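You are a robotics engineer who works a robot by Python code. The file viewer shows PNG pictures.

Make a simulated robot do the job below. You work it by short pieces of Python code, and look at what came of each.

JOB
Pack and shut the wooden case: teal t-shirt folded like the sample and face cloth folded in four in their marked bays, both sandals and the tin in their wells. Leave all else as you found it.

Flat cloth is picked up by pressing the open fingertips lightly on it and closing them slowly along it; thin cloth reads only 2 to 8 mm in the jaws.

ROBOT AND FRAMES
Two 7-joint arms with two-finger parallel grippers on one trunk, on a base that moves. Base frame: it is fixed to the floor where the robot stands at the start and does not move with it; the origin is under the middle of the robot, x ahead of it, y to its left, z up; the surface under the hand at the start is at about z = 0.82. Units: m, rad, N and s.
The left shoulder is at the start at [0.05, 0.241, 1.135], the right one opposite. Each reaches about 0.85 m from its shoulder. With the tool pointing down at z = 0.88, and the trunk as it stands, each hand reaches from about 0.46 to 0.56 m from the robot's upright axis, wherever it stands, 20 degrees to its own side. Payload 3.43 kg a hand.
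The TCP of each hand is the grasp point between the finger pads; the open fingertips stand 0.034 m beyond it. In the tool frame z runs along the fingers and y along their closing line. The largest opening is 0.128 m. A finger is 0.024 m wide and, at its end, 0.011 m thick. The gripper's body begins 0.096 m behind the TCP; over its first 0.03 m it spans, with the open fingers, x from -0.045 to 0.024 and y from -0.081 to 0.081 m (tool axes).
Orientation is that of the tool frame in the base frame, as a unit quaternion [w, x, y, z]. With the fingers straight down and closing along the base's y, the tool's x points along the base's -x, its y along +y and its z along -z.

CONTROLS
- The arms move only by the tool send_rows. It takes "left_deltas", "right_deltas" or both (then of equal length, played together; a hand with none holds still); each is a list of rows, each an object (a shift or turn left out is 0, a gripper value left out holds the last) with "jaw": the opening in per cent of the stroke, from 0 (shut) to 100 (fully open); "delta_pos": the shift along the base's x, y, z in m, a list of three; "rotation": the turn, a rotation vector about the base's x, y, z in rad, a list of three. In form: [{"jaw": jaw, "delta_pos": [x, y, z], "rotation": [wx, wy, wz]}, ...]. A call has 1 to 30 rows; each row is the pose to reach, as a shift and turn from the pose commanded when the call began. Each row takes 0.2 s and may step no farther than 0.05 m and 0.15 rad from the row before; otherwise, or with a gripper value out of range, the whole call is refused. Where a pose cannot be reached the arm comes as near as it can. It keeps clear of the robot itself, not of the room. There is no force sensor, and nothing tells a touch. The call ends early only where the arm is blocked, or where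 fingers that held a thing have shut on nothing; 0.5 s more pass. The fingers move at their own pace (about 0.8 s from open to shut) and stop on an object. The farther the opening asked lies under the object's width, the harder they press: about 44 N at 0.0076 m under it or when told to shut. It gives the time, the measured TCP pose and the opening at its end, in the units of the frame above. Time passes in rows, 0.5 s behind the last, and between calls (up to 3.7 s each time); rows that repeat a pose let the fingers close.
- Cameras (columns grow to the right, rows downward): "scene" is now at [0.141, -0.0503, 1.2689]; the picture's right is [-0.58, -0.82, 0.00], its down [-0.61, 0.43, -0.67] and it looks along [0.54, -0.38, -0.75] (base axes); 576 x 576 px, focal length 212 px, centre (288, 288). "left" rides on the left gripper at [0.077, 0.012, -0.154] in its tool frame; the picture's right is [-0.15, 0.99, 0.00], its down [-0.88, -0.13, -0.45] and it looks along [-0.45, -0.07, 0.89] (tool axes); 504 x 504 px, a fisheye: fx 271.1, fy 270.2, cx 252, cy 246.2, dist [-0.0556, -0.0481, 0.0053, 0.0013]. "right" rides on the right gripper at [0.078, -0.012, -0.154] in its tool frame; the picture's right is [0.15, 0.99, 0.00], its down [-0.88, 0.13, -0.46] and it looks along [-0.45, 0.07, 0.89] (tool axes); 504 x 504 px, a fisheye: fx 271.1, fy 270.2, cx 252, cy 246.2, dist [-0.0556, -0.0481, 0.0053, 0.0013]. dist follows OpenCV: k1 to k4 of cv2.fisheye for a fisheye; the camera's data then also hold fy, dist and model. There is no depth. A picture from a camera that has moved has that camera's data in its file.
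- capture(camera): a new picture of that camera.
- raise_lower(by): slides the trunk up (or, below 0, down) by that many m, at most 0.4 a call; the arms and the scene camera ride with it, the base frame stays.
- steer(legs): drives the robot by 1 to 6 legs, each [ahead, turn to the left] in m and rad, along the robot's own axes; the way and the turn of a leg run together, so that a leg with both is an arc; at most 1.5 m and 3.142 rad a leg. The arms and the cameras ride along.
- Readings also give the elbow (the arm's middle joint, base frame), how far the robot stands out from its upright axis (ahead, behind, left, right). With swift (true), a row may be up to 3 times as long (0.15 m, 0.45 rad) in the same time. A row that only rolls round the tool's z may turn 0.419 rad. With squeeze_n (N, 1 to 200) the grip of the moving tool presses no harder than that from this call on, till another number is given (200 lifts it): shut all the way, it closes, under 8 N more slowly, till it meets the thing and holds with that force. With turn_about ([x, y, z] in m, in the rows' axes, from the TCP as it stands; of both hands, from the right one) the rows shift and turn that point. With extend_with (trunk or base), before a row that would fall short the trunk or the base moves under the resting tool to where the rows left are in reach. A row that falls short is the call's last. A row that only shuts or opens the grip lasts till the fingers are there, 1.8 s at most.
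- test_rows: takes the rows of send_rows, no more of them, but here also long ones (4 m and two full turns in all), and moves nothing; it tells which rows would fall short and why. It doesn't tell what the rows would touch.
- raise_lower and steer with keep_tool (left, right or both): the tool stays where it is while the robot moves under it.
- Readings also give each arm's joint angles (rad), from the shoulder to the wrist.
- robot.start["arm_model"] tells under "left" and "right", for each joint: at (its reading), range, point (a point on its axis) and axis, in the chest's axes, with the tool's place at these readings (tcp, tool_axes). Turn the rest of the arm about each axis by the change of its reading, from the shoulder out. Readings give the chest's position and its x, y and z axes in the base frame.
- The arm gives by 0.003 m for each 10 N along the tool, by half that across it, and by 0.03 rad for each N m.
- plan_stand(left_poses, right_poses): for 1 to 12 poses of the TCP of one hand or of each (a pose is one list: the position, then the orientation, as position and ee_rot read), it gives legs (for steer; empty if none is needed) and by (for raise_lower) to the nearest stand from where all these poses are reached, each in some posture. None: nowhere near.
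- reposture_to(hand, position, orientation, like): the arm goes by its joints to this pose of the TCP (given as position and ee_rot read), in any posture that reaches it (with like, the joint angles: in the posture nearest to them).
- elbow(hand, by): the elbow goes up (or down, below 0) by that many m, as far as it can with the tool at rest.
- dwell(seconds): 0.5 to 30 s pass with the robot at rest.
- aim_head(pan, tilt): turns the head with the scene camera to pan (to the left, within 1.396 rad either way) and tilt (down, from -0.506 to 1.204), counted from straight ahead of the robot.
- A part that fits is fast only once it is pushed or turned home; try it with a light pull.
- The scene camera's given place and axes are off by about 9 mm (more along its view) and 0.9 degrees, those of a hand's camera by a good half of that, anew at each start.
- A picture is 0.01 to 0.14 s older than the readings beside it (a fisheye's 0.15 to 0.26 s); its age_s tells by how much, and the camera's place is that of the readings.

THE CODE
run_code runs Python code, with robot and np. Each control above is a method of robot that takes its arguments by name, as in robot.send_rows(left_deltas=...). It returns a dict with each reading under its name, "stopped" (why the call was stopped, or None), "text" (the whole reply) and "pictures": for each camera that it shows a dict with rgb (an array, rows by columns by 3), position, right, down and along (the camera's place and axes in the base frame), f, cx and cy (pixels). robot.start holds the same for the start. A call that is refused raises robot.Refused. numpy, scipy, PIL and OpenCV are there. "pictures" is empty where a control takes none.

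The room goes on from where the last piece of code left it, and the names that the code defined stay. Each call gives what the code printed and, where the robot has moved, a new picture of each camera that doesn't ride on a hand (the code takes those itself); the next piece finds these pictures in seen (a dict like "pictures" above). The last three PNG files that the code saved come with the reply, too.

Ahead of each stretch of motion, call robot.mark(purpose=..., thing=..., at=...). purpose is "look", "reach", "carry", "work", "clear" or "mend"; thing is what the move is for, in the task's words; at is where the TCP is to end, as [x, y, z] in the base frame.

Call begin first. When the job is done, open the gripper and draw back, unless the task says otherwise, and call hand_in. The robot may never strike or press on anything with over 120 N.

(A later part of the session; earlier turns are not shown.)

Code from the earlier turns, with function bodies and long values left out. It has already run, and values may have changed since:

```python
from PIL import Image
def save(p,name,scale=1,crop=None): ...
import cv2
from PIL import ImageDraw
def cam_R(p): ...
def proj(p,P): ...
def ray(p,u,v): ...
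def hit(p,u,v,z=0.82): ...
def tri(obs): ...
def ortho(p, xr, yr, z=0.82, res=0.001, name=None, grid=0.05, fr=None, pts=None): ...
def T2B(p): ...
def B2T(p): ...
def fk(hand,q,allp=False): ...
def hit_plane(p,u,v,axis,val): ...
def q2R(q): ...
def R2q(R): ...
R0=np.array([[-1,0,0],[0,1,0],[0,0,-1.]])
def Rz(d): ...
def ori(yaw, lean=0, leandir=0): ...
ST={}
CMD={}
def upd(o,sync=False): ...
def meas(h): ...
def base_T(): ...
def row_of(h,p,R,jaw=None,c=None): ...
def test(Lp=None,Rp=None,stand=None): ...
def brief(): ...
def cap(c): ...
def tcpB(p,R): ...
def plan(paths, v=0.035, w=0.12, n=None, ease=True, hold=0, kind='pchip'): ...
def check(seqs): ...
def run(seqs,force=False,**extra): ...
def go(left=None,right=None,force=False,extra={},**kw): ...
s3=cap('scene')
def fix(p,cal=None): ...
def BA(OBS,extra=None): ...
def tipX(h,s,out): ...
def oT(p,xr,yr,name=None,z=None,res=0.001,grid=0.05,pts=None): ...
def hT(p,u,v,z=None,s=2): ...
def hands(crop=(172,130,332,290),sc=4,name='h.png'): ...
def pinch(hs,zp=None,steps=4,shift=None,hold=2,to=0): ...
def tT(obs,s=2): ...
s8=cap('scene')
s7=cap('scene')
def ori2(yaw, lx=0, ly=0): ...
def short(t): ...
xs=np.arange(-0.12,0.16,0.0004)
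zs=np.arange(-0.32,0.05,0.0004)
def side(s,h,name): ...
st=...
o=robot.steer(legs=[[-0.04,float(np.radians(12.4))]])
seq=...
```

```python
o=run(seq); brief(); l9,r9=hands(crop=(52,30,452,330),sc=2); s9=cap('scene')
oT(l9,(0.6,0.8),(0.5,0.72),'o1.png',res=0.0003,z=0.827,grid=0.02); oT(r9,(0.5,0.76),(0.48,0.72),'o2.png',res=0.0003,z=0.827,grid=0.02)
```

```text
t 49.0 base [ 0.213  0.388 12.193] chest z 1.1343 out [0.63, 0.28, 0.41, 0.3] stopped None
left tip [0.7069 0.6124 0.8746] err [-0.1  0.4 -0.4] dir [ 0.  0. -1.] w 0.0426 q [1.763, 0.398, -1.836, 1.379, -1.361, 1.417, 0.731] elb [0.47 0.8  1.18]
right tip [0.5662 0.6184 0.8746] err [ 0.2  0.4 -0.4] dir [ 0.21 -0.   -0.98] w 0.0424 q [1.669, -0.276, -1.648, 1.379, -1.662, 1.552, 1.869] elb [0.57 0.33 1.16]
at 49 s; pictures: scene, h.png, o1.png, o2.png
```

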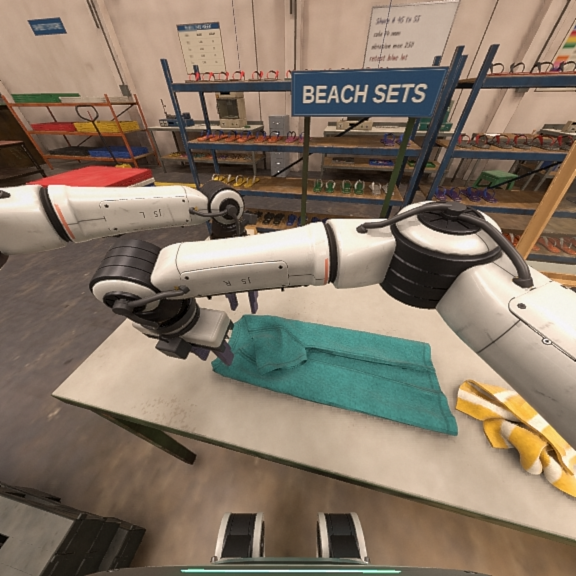

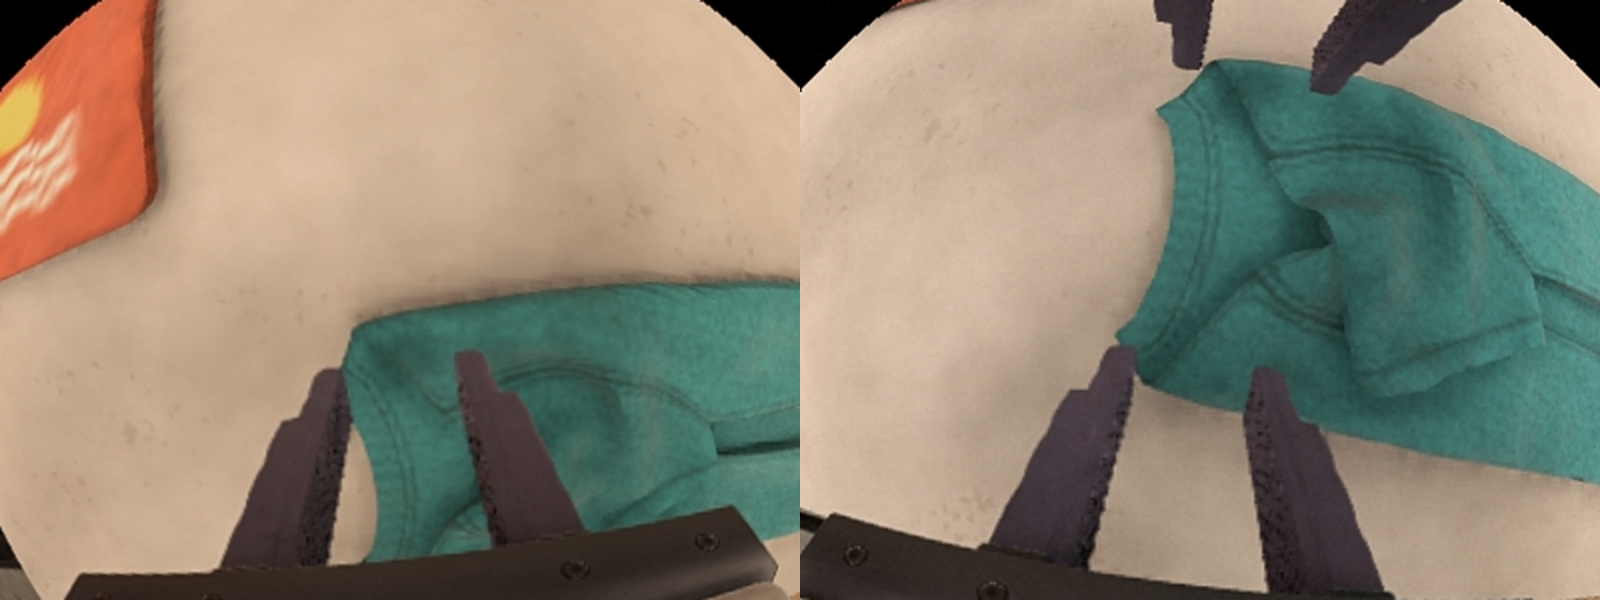

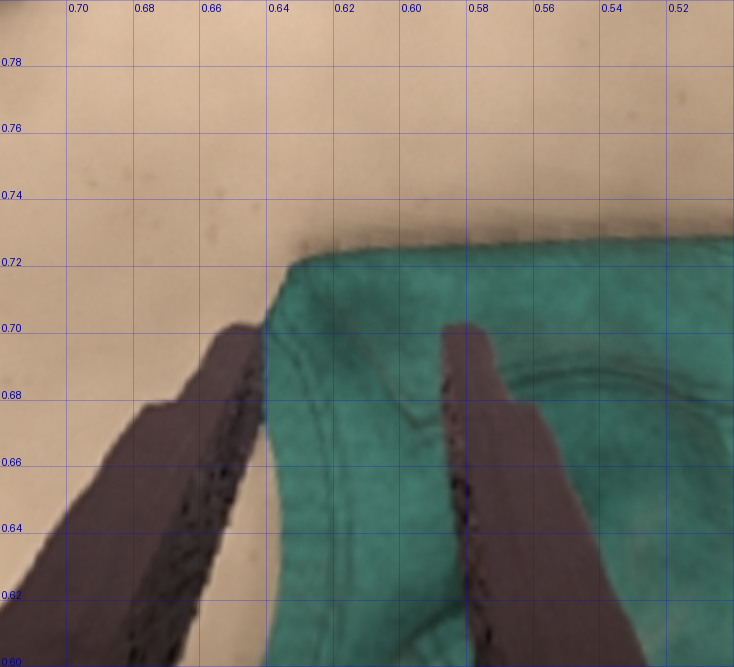

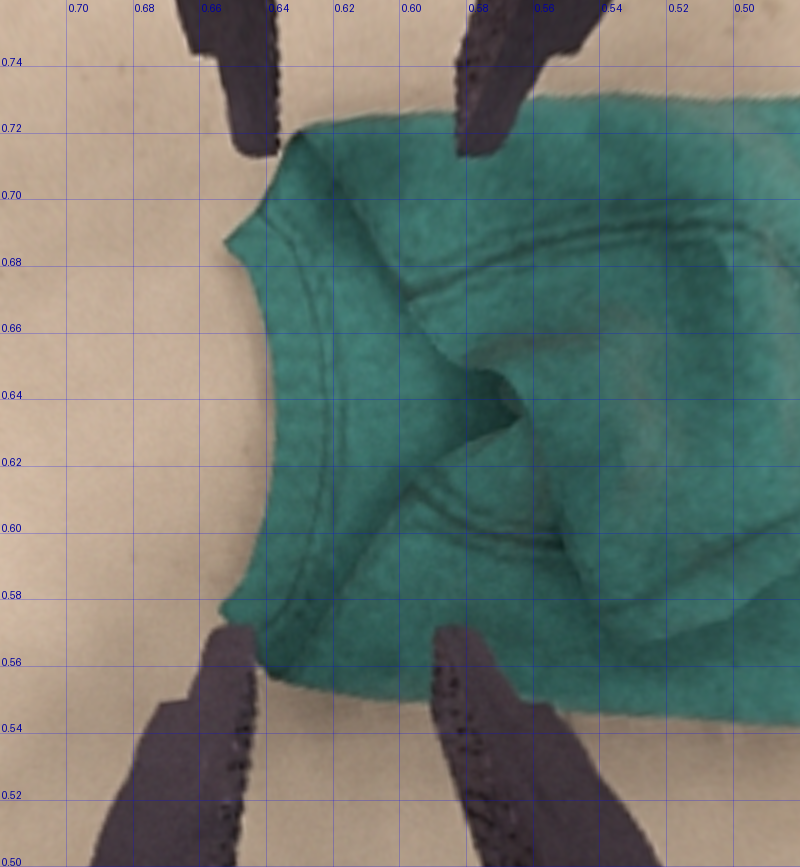

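```python
robot.mark(purpose="reach", thing="teal t-shirt", at=tcpB((0.708,0.615,0.821),R0))
o=go(left=[((0.708,0.615,0.842),ori2(180,-3,-4),31),((0.708,0.615,0.821),ori2(180,-3,-4),31)],
     right=[((0.567,0.621,0.842),ori2(-180,6,-4),31),((0.567,0.621,0.8215),ori2(-180,6,-4),31)],v=[0.02,0.01])
brief(); l4,r4=hands(name='h0.png')
```

```text
NOT RUN: right hand would fall short: row 3, 4, 5, 6 (row 3: the arm would meet the robot's body; short by 0.011 m and 0.035 rad; no clear posture reaches the last pose from here; it does with the tool turned by [0.244, -0.087, 0.035] rad about the base axes; with extend_with the robot looks for a place from which the rows are in reach)
t 49.0 base [ 0.213  0.388 12.193] chest z 1.1343 out [0.63, 0.28, 0.41, 0.3] stopped None
left tip [0.7069 0.6124 0.8746] err [-0.1  0.4 -0.4] dir [ 0.  0. -1.] w 0.0426 q [1.763, 0.398, -1.836, 1.379, -1.361, 1.417, 0.731] elb [0.47 0.8  1.18]
right tip [0.5662 0.6184 0.8746] err [ 0.2  0.4 -0.4] dir [ 0.21 -0.   -0.98] w 0.0424 q [1.669, -0.276, -1.648, 1.379, -1.662, 1.552, 1.869] elb [0.57 0.33 1.16]
at 49 s; pictures: scene, h0.png
```

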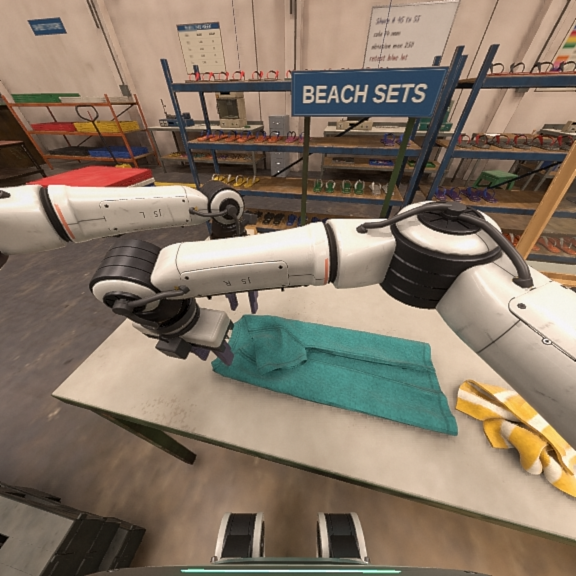

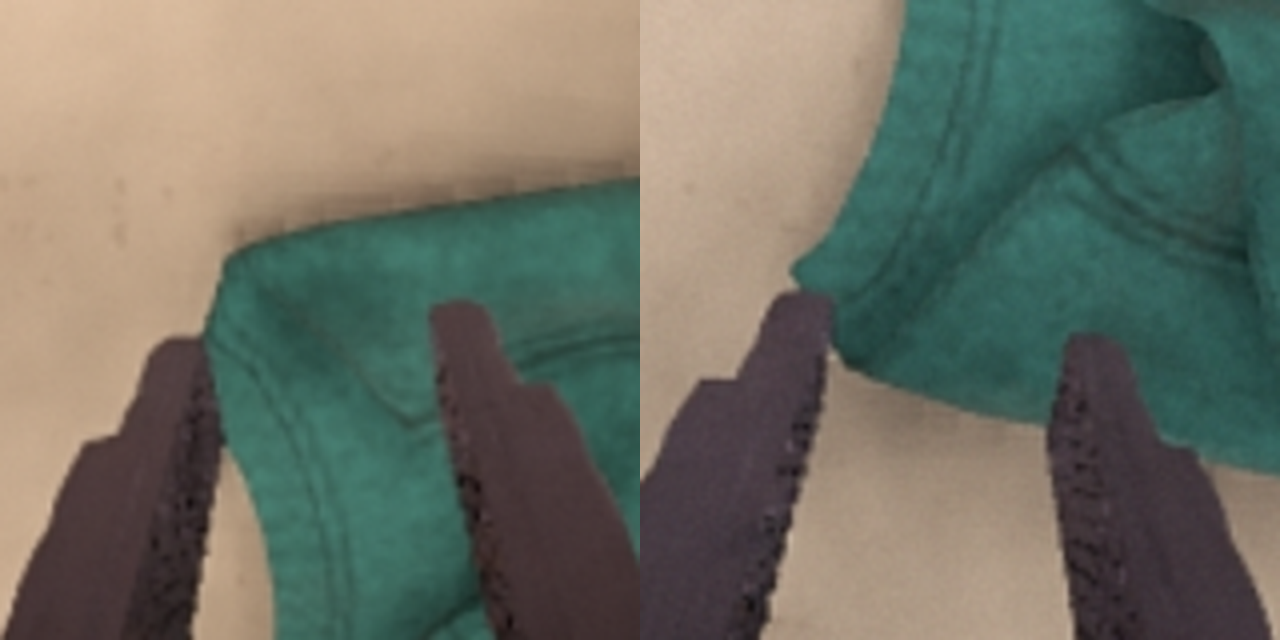

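```python
for lx,ly in[(6,-2),(6,0),(8,-2),(8,-1),(8,0),(10,-2),(10,0),(6,1)]:
    sq=plan({'left':[((0.708,0.615,0.842),ori2(180,-2,-4),31),((0.708,0.615,0.821),ori2(180,-2,-4),31)],
     'right':[((0.567,0.620,0.842),ori2(-180,lx,ly),31),((0.567,0.620,0.8215),ori2(-180,lx,ly),31)]},v=[0.02,0.01])
    print(lx,ly,short(check(sq))[:120])
```

```text
6 -2 OK
6 0 OK
8 -2 OK
8 -1 OK
8 0 OK
10 -2 OK
10 0 OK
6 1 OK
at 49 s; pictures: scene
```

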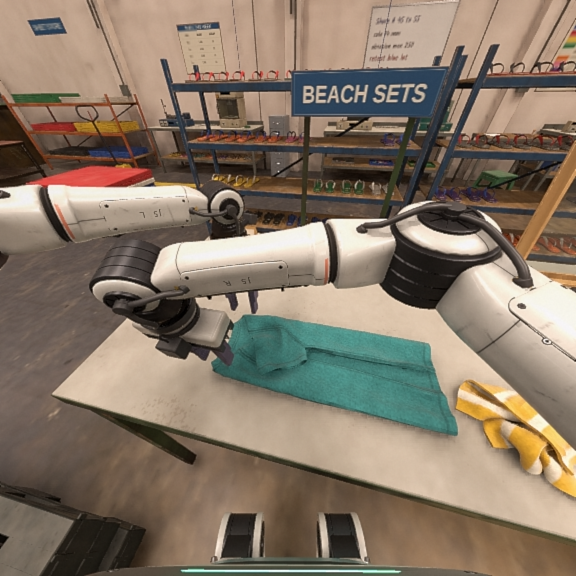

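```python
o=go(left=[((0.708,0.615,0.842),ori2(180,-2,-4),31),((0.708,0.615,0.821),ori2(180,-2,-4),31)],
     right=[((0.567,0.620,0.842),ori2(-180,6,-1.5),31),((0.567,0.620,0.8215),ori2(-180,6,-1.5),31)],v=[0.02,0.01])
brief(); l4,r4=hands(name='h0.png')
if o and not o['stopped']:
    o=pinch(['left','right'],steps=5,hold=1,shift={'left':(0,-0.006,0),'right':(0,-0.006,0)})
    brief(); l4,r4=hands()
    s9=cap('scene'); oT(s9,(0.45,0.85),(0.08,0.75),'o1.png',res=0.0006,z=0.827,grid=0.02)
```

```text
t 50.4 base [ 0.213  0.388 12.193] chest z 1.1346 out [0.64, 0.28, 0.42, 0.3] stopped None
left tip [0.7078 0.6147 0.8235] err [-0.2 -0.3  2.5] dir [-0.03 -0.07 -1.  ] w 0.0396 q [1.649, 0.408, -1.841, 1.309, -1.361, 1.344, 0.649] elb [0.47 0.8  1.15]
right tip [0.5666 0.6196 0.8241] err [-0.4 -0.4  2.6] dir [ 0.11 -0.03 -0.99] w 0.0396 q [1.555, -0.293, -1.696, 1.251, -1.646, 1.497, 1.765] elb [0.57 0.33 1.13]
t 52.5 base [ 0.213  0.388 12.193] chest z 1.1344 out [0.64, 0.28, 0.41, 0.3] stopped None
left tip [0.7084 0.609  0.8241] err [0.4 0.  3.1] dir [-0.04 -0.07 -1.  ] w 0.0032 q [1.648, 0.393, -1.838, 1.299, -1.356, 1.349, 0.654] elb [0.48 0.8  1.15]
right tip [0.5663 0.6142 0.8244] err [-0.7  0.2  2.9] dir [ 0.11 -0.02 -0.99] w 0.0039 q [1.559, -0.271, -1.698, 1.29, -1.649, 1.494, 1.777] elb [0.58 0.32 1.13]
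at 53 s; pictures: scene, h0.png, h.png, o1.png
```

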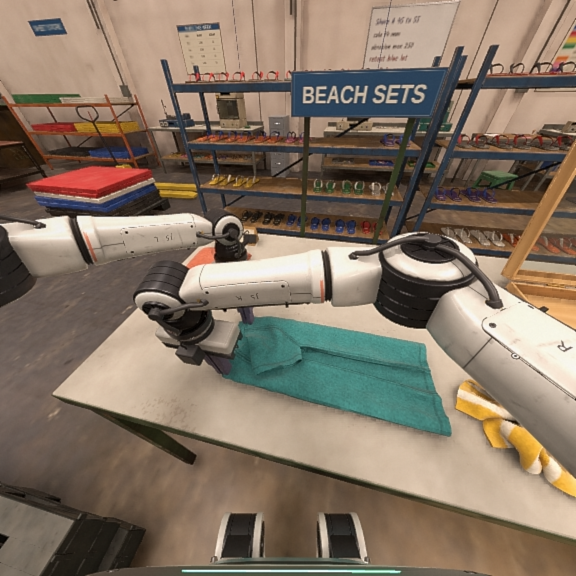

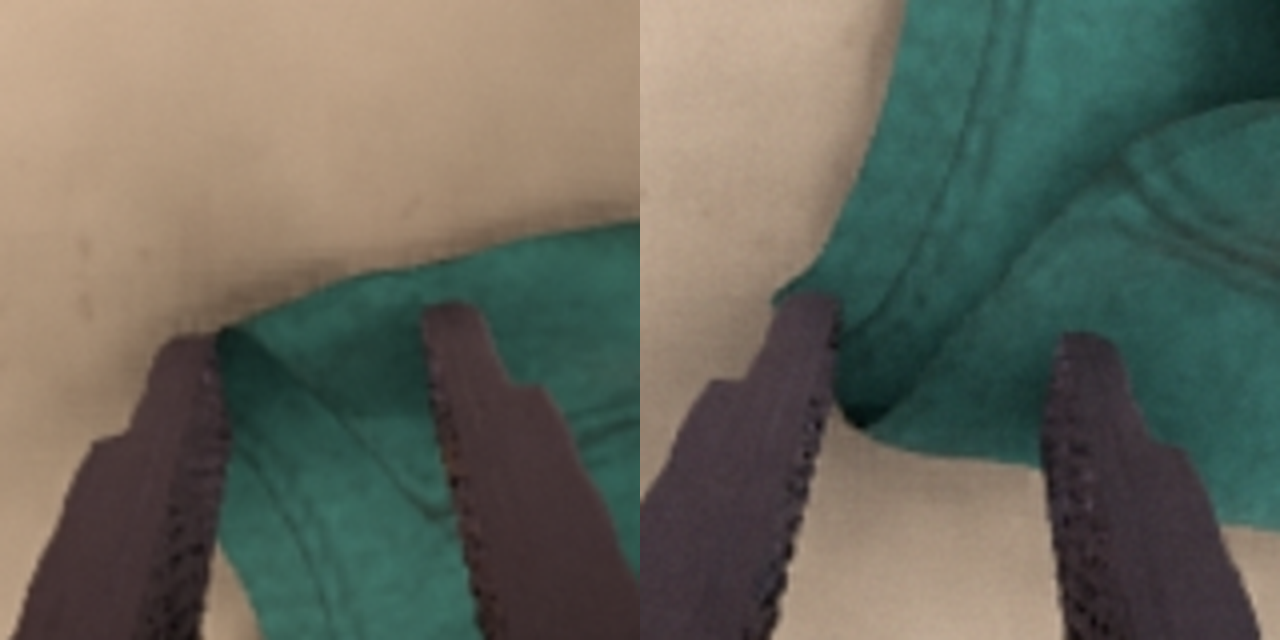

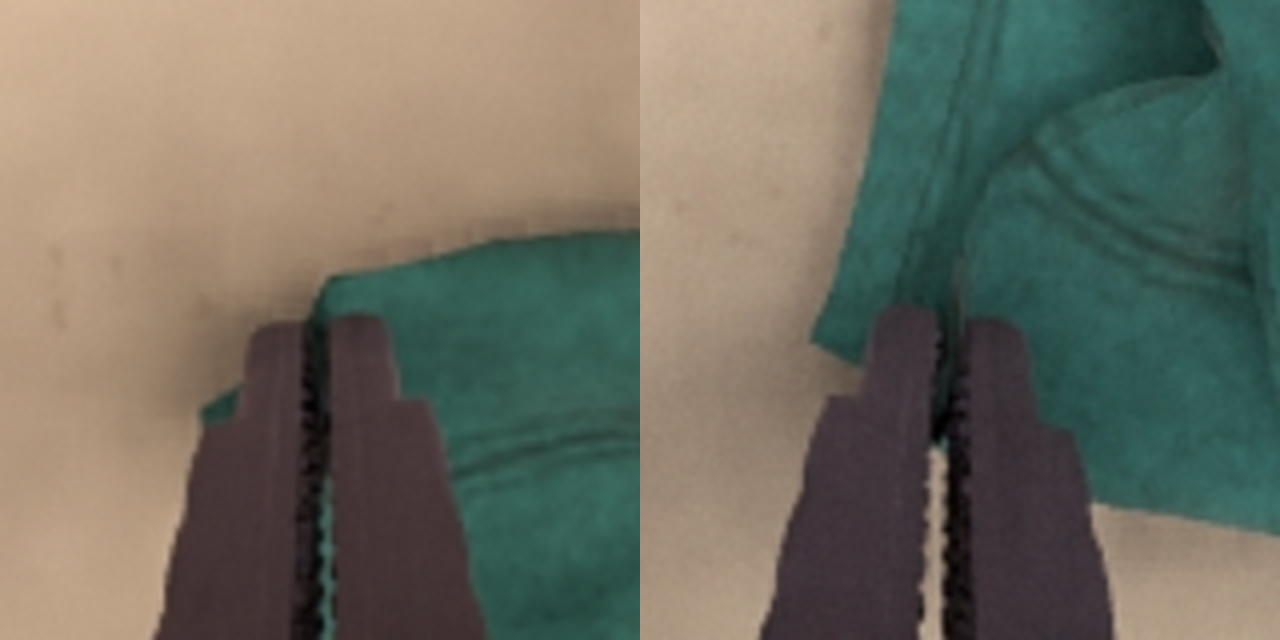

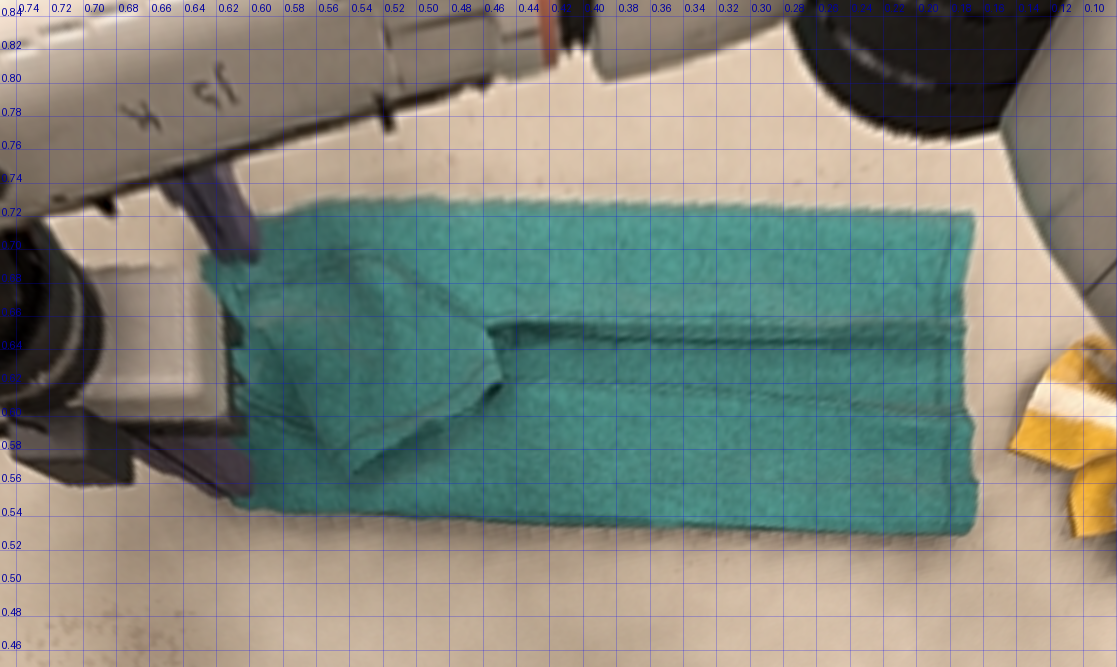

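```python
for hd in(-10,-22,-28,-32):
    r=test([((0.705,0.5,0.95),ori2(180,0)),((0.704,0.40,1.005),ori2(180,2,0))],[((0.565,0.5,0.95),ori2(-180,8)),((0.563,0.40,1.005),ori2(-180,10,0))],stand=(0.213,0.388,hd))
    print(hd,short(r['text'])[:160])
robot.mark(purpose="work", thing="teal t-shirt", at=tcpB((0.704,0.40,1.005),R0))
o=go(left=[((0.708,0.597,0.845),ori2(180,-2,-3)),((0.707,0.55,0.895),ori2(180,-1,-2)),((0.706,0.48,0.965),ori2(180,0,0)),((0.704,0.40,1.005),ori2(180,2,0))],
     right=[((0.567,0.600,0.845),ori2(-180,7,-1)),((0.566,0.552,0.895),ori2(-180,8,0)),((0.565,0.48,0.965),ori2(-180,9,0)),((0.563,0.40,1.005),ori2(-180,10,0))],v=[0.015,0.025,0.028,0.028],kind='cubic')
brief(); l4,r4=hands(crop=(2,2,502,352),sc=1.6); s9=cap('scene'); save(s9,'s.png',3,crop=(130,200,500,480))
```

```text
-10 OK
-22 right hand would fall short: row 1, 2 (row 1: the arm would meet the robot's body; short by 0.146 m and 0.471 rad; another posture of the arm reaches the last p
-28 right hand would fall short: row 1, 2 (row 1: the arm would meet the robot's body; short by 0.183 m and 0.593 rad; another posture of the arm reaches the last p
-32 right hand would fall short: row 1, 2 (row 1: the arm would meet the robot's body; short by 0.206 m and 0.663 rad; no clear posture reaches the last pose from h
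t 55.6 base [ 0.213  0.388 12.193] chest z 1.1348 out [0.57, 0.28, 0.3, 0.41] stopped None
left tip [0.7036 0.4003 1.0055] err [-0.4  0.3  0.5] dir [ 0.03 -0.   -1.  ] w 0.0029 q [1.951, -0.157, -1.677, 0.984, -1.192, 1.625, 0.927] elb [0.5  0.63 1.25]
right tip [0.5629 0.4004 1.0054] err [-0.1  0.4  0.4] dir [ 0.17  0.   -0.98] w 0.0037 q [1.92, 0.428, -1.422, 2.091, -1.314, 1.714, 1.901] elb [0.6  0.11 1.24]
at 57 s; pictures: scene, h.png, s.png
```

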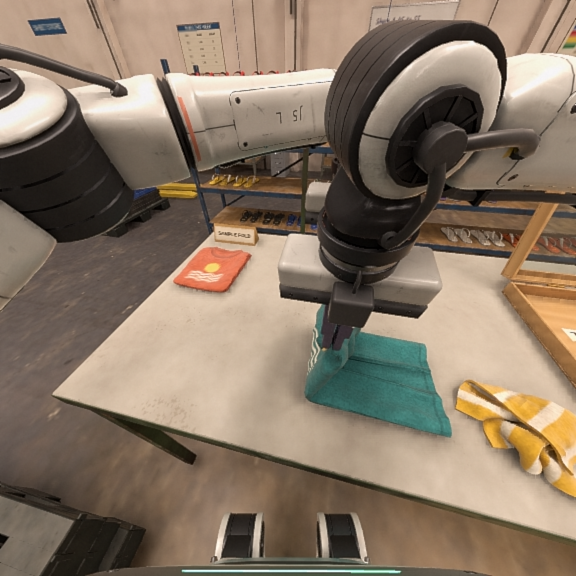

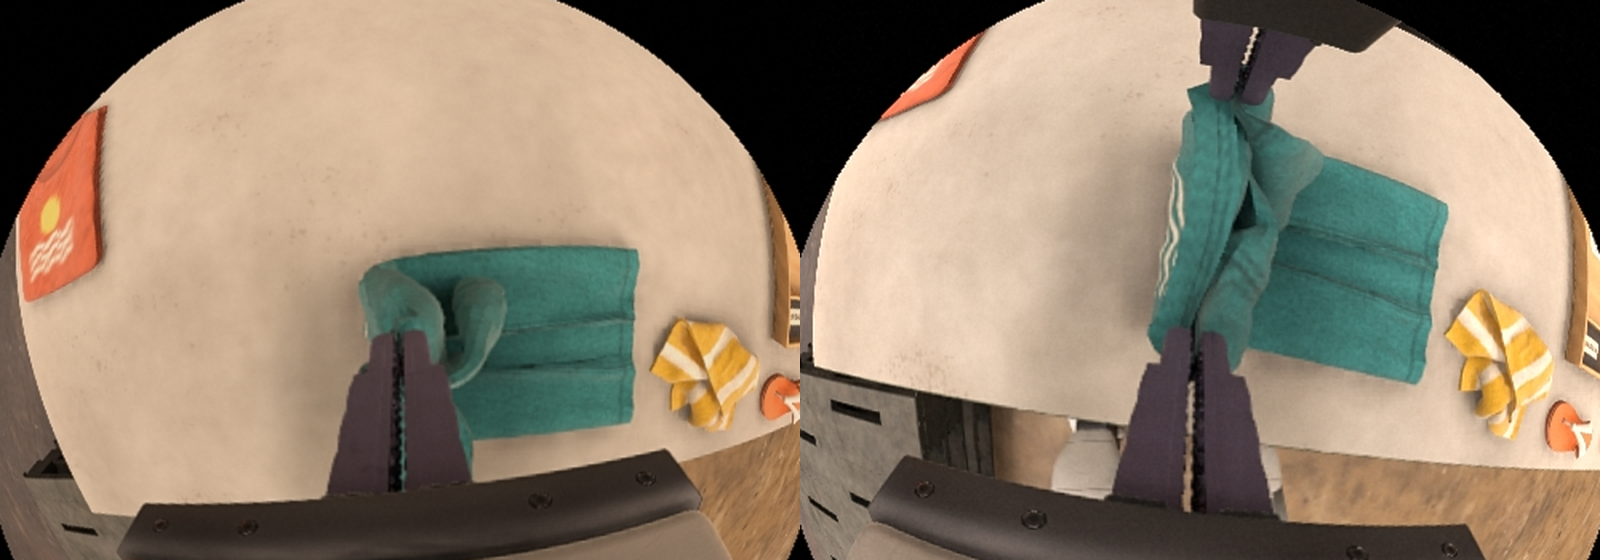

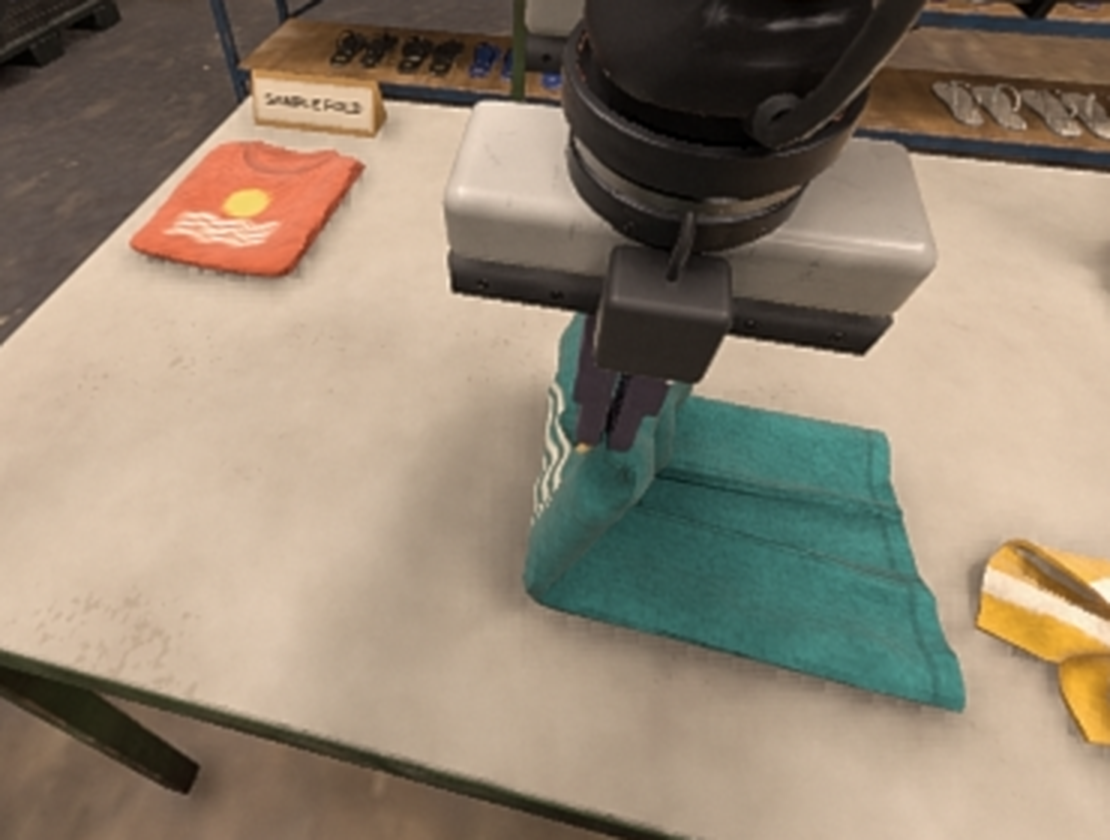

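```python
def down(lyE):
    return ([((0.703,0.335,0.968),ori2(180,3,lyE*0.3)),((0.701,0.265,0.898),ori2(180,4,lyE*0.7)),((0.700,0.217,0.850),ori2(180,5,lyE))],
            [((0.562,0.332,0.968),ori2(-180,11,lyE*0.3)),((0.560,0.261,0.898),ori2(-180,12,lyE*0.7)),((0.559,0.212,0.850),ori2(-180,12,lyE))])
for hd in(-12,-16,-20,-24,-28):
    r=test([CMD['left']],[CMD['right']],stand=(0.213,0.388,hd))
    a,b=down(15)
    a+=[((0.705,0.18,0.825),ori2(180,3,10))]; b+=[((0.552,0.18,0.825),ori2(-180,6,10))]
    r2=test([CMD['left']]+a,[CMD['right']]+b,stand=(0.213,0.388,hd))
    print(hd,short(r['text'])[:130],'|',short(r2['text'])[:200])
```

```text
-12 OK | left hand would fall short: row 4, 5 (row 4: the arm would meet the robot's body; short by 0.022 m and 0.017 rad; no clear posture reaches the last pose from here; it does with the base 0.1 m ahead an
-16 OK | left hand would fall short: row 5 (row 5: the arm would meet the robot's body; short by 0.03 m and 0.07 rad; no clear posture reaches the last pose from here; it does with the base 0.1 m ahead and 0.0
-20 OK | OK
-24 OK | OK
-28 OK | OK
at 57 s; pictures: scene
```

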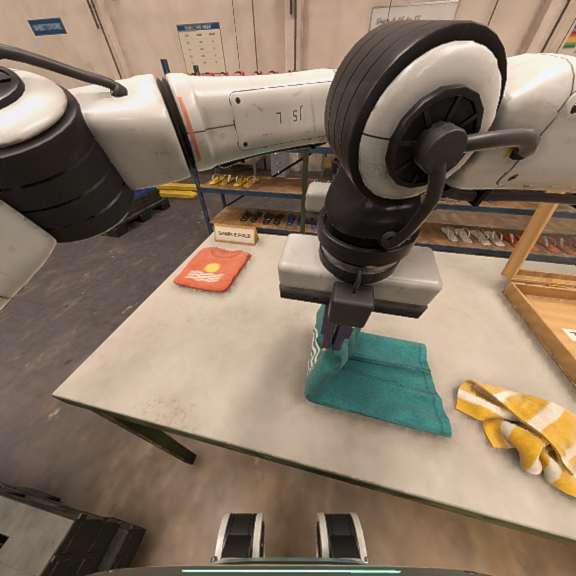

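```python
a,b=down(15)
robot.mark(purpose="work", thing="teal t-shirt", at=tcpB(*a[-1]))
o=robot.steer(legs=[[0,float(np.radians(-26-base_T()[2]))]],keep_tool='both'); upd(o); brief(); upd(o,True)
if not o['stopped']:
    o=go(left=a,right=b,v=[0.026,0.026,0.02],kind='cubic'); brief()
l4,r4=hands(crop=(2,2,502,352),sc=1.6); s9=cap('scene'); oT(s9,(0.45,0.85),(0.0,0.55),'o1.png',res=0.0005,z=0.835,grid=0.02)
```

```text
t 63.1 base [  0.212   0.392 -26.653] chest z 1.1349 out [0.53, 0.28, 0.52, 0.3] stopped None
left tip [0.7043 0.3958 1.0044] err [ 0.3 -4.2 -0.6] dir [ 0.03  0.   -1.  ] w 0.0029 q [2.1, 0.829, -1.799, 1.826, -1.223, 1.646, 1.419] elb [0.64 0.69 1.24]
right tip [0.5634 0.3969 1.0046] err [ 0.4 -3.1 -0.4] dir [ 0.18 -0.   -0.98] w 0.0037 q [1.913, -0.236, -1.4, 1.557, -1.412, 1.625, 1.37] elb [0.44 0.11 1.24]
t 66.5 base [  0.212   0.392 -26.653] chest z 1.1349 out [0.62, 0.28, 0.3, 0.44] stopped None
left tip [0.7001 0.2172 0.8505] err [0.1 0.2 0.5] dir [ 0.09  0.26 -0.96] w 0.0029 q [1.733, 0.035, -1.934, 1.134, -1.37, 1.576, 1.499] elb [0.64 0.44 1.18]
right tip [0.559  0.2115 0.8497] err [-0.  -0.5 -0.3] dir [ 0.21  0.25 -0.95] w 0.0037 q [1.487, 0.552, -1.581, 2.032, -1.705, 1.225, 1.049] elb [ 0.33 -0.1   1.11]
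at 69 s; pictures: scene, h.png, o1.png
```

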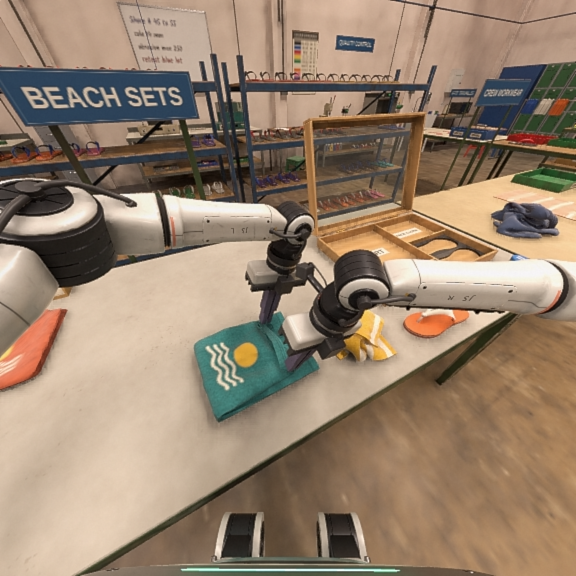

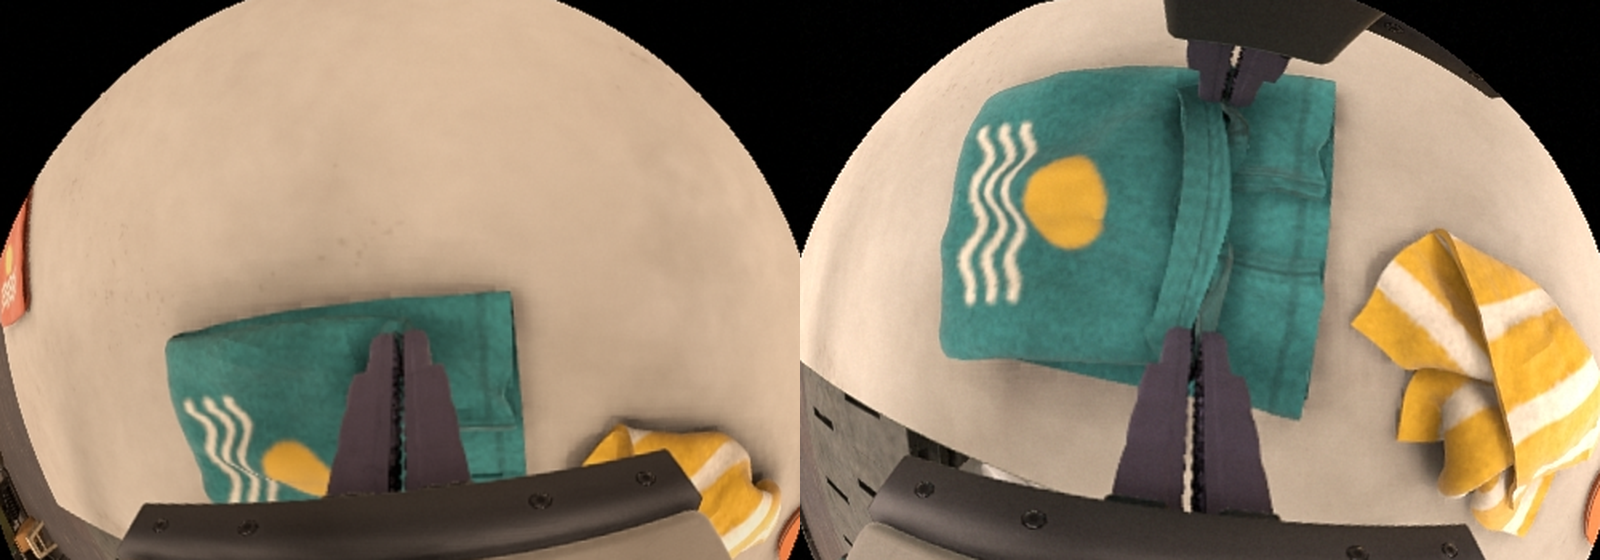

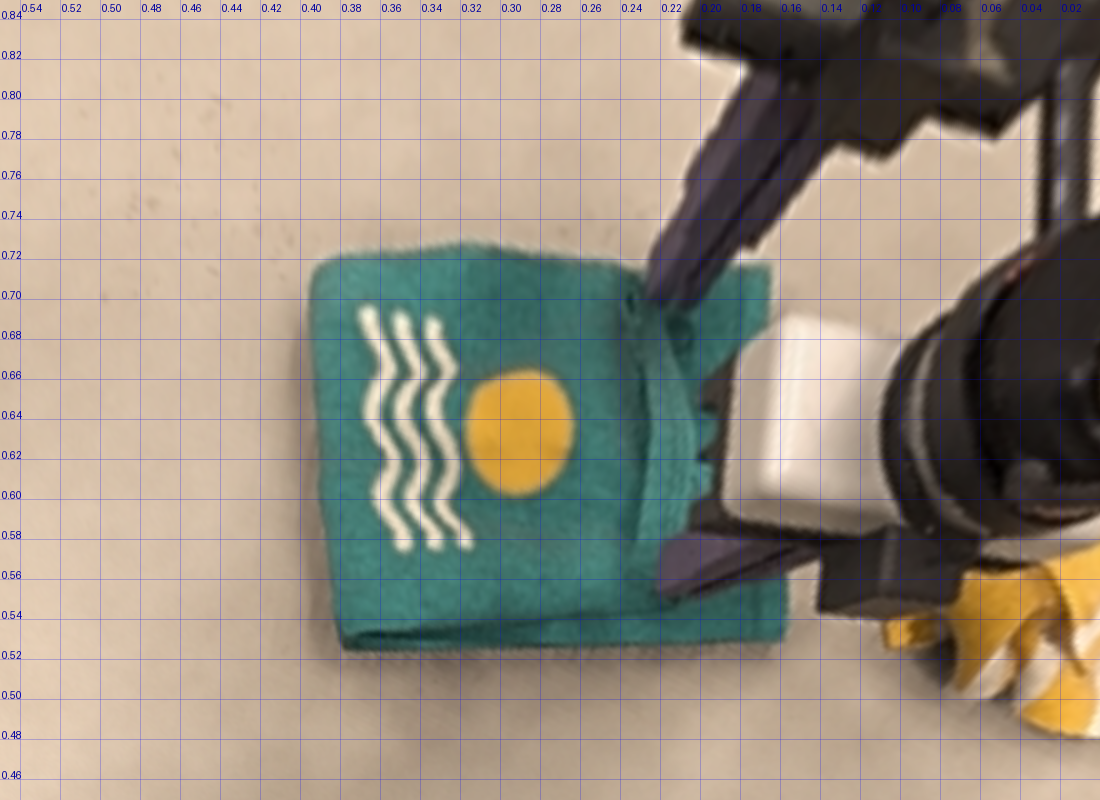

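```python
robot.mark(purpose="work", thing="teal t-shirt", at=tcpB((0.70,0.165,0.875),R0))
o=go(left=[((0.697,0.214,0.848),ori2(180,5,13),0),((0.697,0.212,0.845),ori2(180,5,9),42),((0.697,0.155,0.843),ori2(180,4,4),42),((0.70,0.160,0.875),ori2(180,3,6),42)],
     right=[((0.555,0.209,0.848),ori2(-180,11,13),0),((0.555,0.207,0.845),ori2(-180,10,9),42),((0.555,0.150,0.843),ori2(-180,9,4),42),((0.555,0.155,0.875),ori2(-180,9,6),42)],v=[0.01,0.01,0.015,0.02])
brief(); l4,r4=hands(crop=(2,2,502,352),sc=1.6); s9=cap('scene'); oT(s9,(0.45,0.85),(0.0,0.55),'o1.png',res=0.0005,z=0.835,grid=0.02)
oT(r4,(0.48,0.78),(0.08,0.44),'o2.png',res=0.0004,z=0.832,grid=0.02)
```

```text
t 72.2 base [  0.212   0.392 -26.653] chest z 1.135 out [0.64, 0.28, 0.3, 0.45] stopped None
left tip [0.6997 0.1597 0.8755] err [-0.3 -0.3  0.5] dir [ 0.06  0.11 -0.99] w 0.0534 q [1.745, -0.017, -1.864, 1.009, -1.333, 1.515, 1.447] elb [0.63 0.42 1.18]
right tip [0.5545 0.155  0.8752] err [-0.5 -0.   0.2] dir [ 0.16  0.1  -0.98] w 0.054 q [1.613, 0.578, -1.6, 1.995, -1.611, 1.375, 0.967] elb [ 0.32 -0.11  1.15]
at 72 s; pictures: scene, h.png, o1.png, o2.png
```

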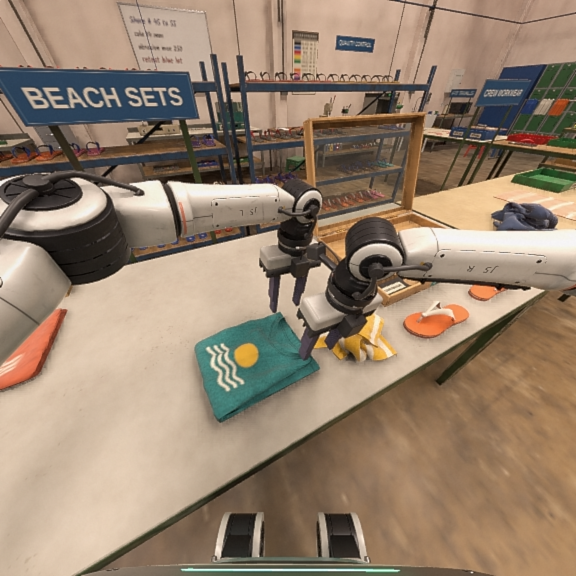

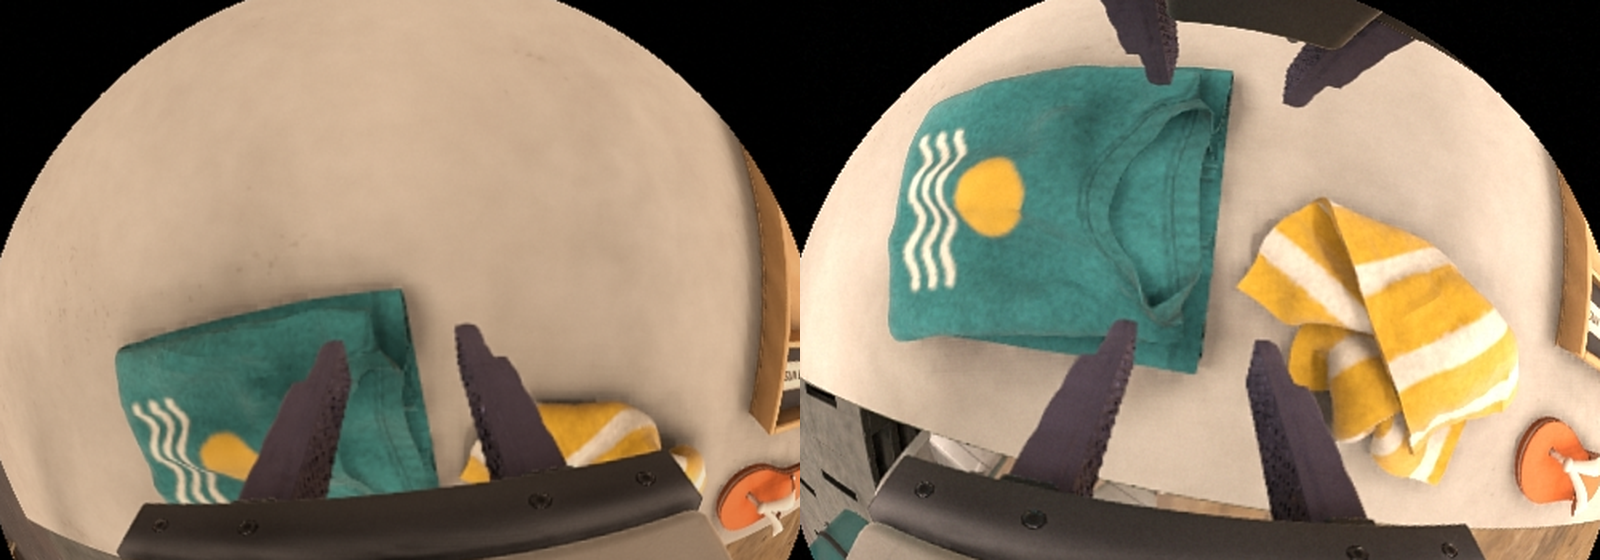

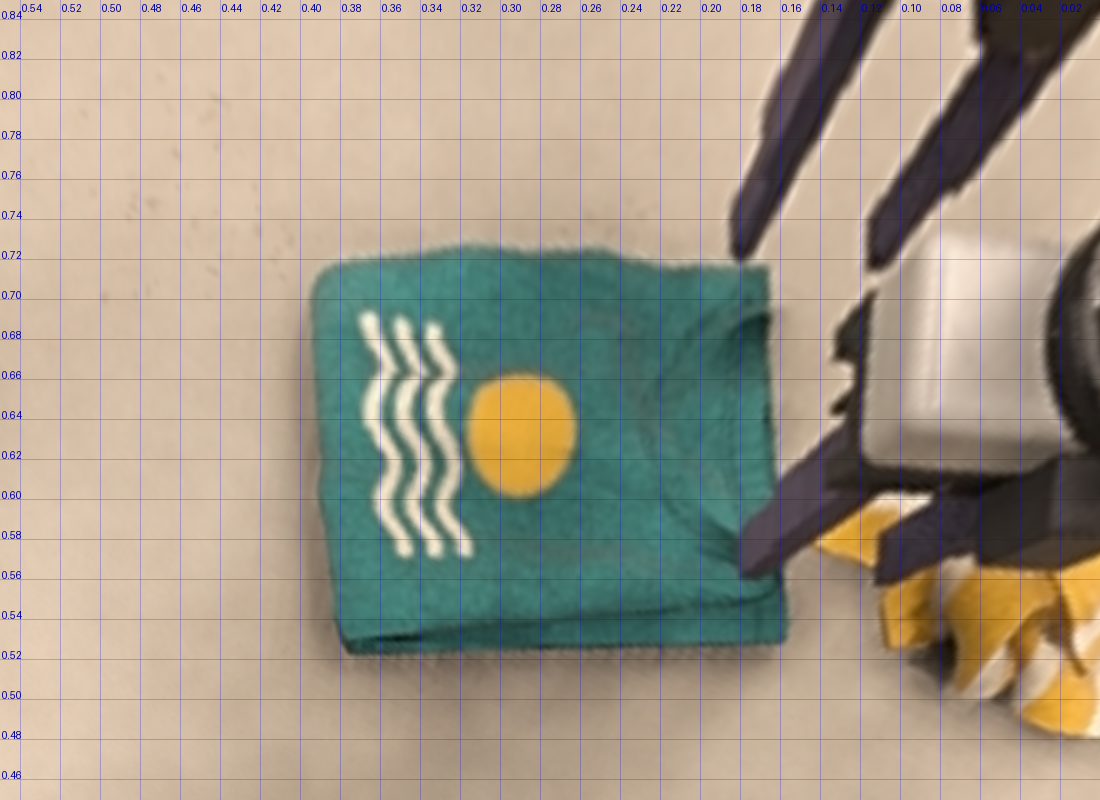

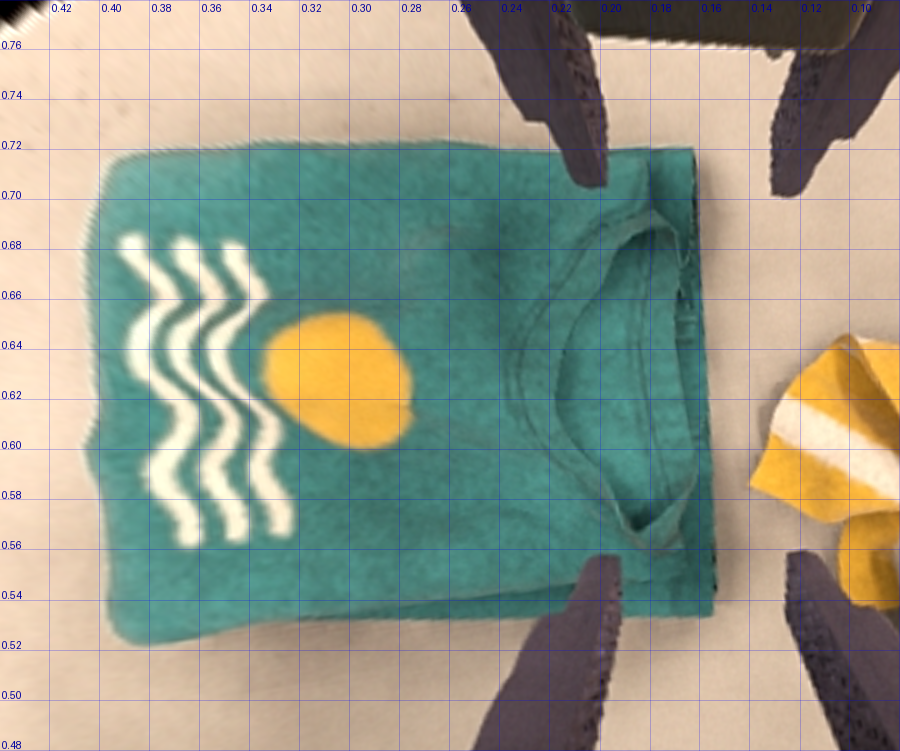

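```python
robot.mark(purpose="reach", thing="teal t-shirt", at=tcpB((0.706,0.189,0.821),R0))
o=go(left=[((0.706,0.187,0.852),ori2(180,0,4.5),45),((0.706,0.188,0.821),ori2(180,0,4.5),45)],
     right=[((0.560,0.180,0.852),ori2(-180,4,4.5),45),((0.560,0.181,0.8218),ori2(-180,4,4.5),45)],v=[0.02,0.011])
brief(); l4,r4=hands(crop=(152,110,352,290),sc=4,name='h0.png')
```

```text
t 73.9 base [  0.212   0.392 -26.653] chest z 1.1352 out [0.64, 0.28, 0.32, 0.41] stopped None
left tip [0.7058 0.1876 0.8251] err [-0.2 -0.4  4.1] dir [ 0.    0.08 -1.  ] w 0.0574 q [1.663, 0.094, -1.887, 1.103, -1.36, 1.421, 1.436] elb [0.65 0.45 1.16]
right tip [0.5602 0.1813 0.8251] err [0.2 0.3 3.3] dir [ 0.08  0.08 -0.99] w 0.0569 q [1.534, 0.431, -1.665, 1.873, -1.655, 1.367, 0.986] elb [ 0.36 -0.08  1.12]
at 75 s; pictures: scene, h0.png
```

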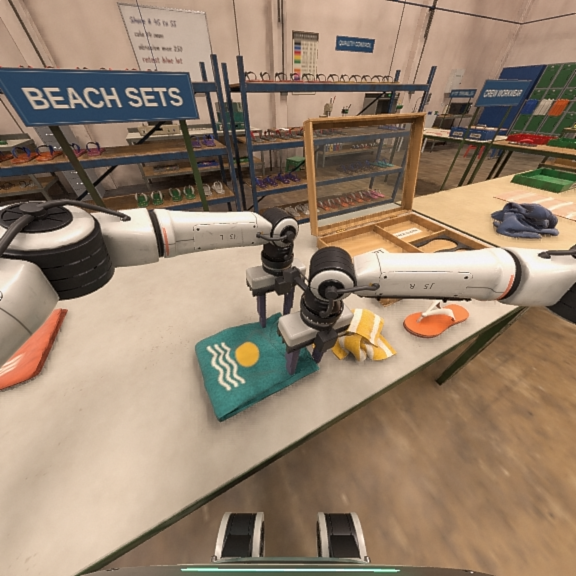

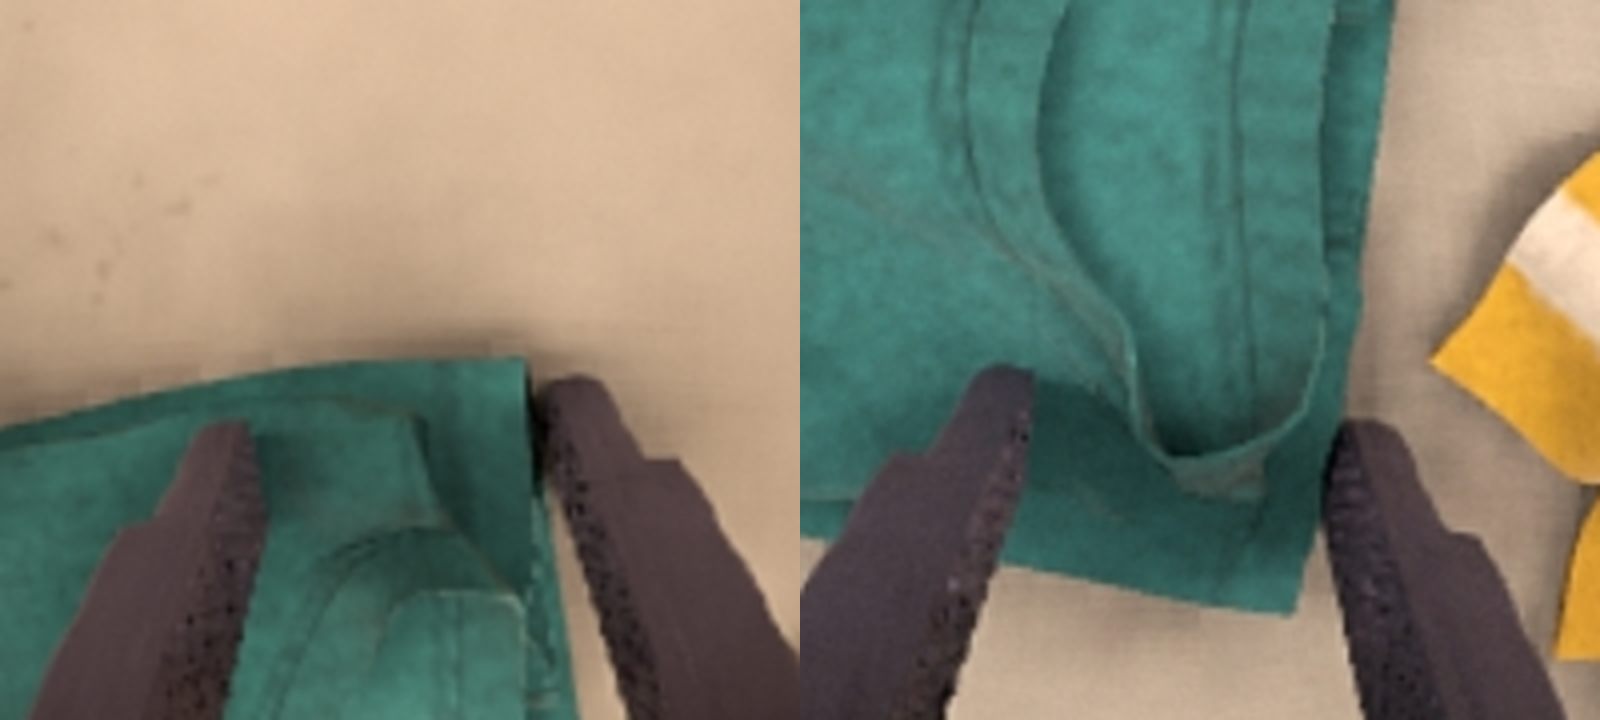

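```python
o=pinch(['left','right'],zp={'left':0.820,'right':0.8205},steps=7,hold=1,shift={'left':(0,0.012,0),'right':(0,0.012,0)})
brief(); l4,r4=hands(crop=(152,110,352,290),sc=4,name='h0.png')
if min(ST['left_width'],ST['right_width'])>0.004:
    robot.mark(purpose="carry", thing="teal t-shirt", at=tcpB((0.706,0.225,0.89),R0))
    o=go(left=[((0.706,0.205,0.845),ori2(180,0,4)),((0.706,0.225,0.89),ori2(180,0,2))],
         right=[((0.560,0.198,0.845),ori2(-180,6,4)),((0.560,0.220,0.89),ori2(-180,8,2))],v=[0.012,0.02])
    brief(); l4,r4=hands(crop=(2,2,502,352),sc=1.6); s9=cap('scene'); save(s9,'s.png',5,crop=(180,270,400,440))
```

```text
t 81.9 base [  0.212   0.392 -26.653] chest z 1.1349 out [0.63, 0.28, 0.33, 0.4] stopped None
left tip [0.7044 0.1977 0.8265] err [-1.6 -2.3  6.5] dir [-0.    0.08 -1.  ] w 0.0087 q [1.67, 0.133, -1.887, 1.157, -1.36, 1.415, 1.447] elb [0.65 0.46 1.16]
right tip [0.5603 0.1946 0.8279] err [0.3 1.6 7.4] dir [ 0.08  0.09 -0.99] w 0.0092 q [1.534, 0.401, -1.658, 1.871, -1.653, 1.368, 1.011] elb [ 0.36 -0.07  1.12]
t 85.6 base [  0.212   0.392 -26.653] chest z 1.1349 out [0.62, 0.28, 0.38, 0.37] stopped None
left tip [0.7059 0.2246 0.8904] err [-0.1 -0.4  0.4] dir [-0.    0.03 -1.  ] w 0.0085 q [1.791, 0.281, -1.827, 1.34, -1.318, 1.47, 1.478] elb [0.66 0.51 1.2 ]
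right tip [0.5599 0.2196 0.89  ] err [-0.1 -0.4  0. ] dir [ 0.14  0.04 -0.99] w 0.0087 q [1.653, 0.326, -1.58, 1.932, -1.602, 1.471, 1.152] elb [ 0.38 -0.05  1.16]
at 86 s; pictures: scene, h0.png, h.png, s.png
```

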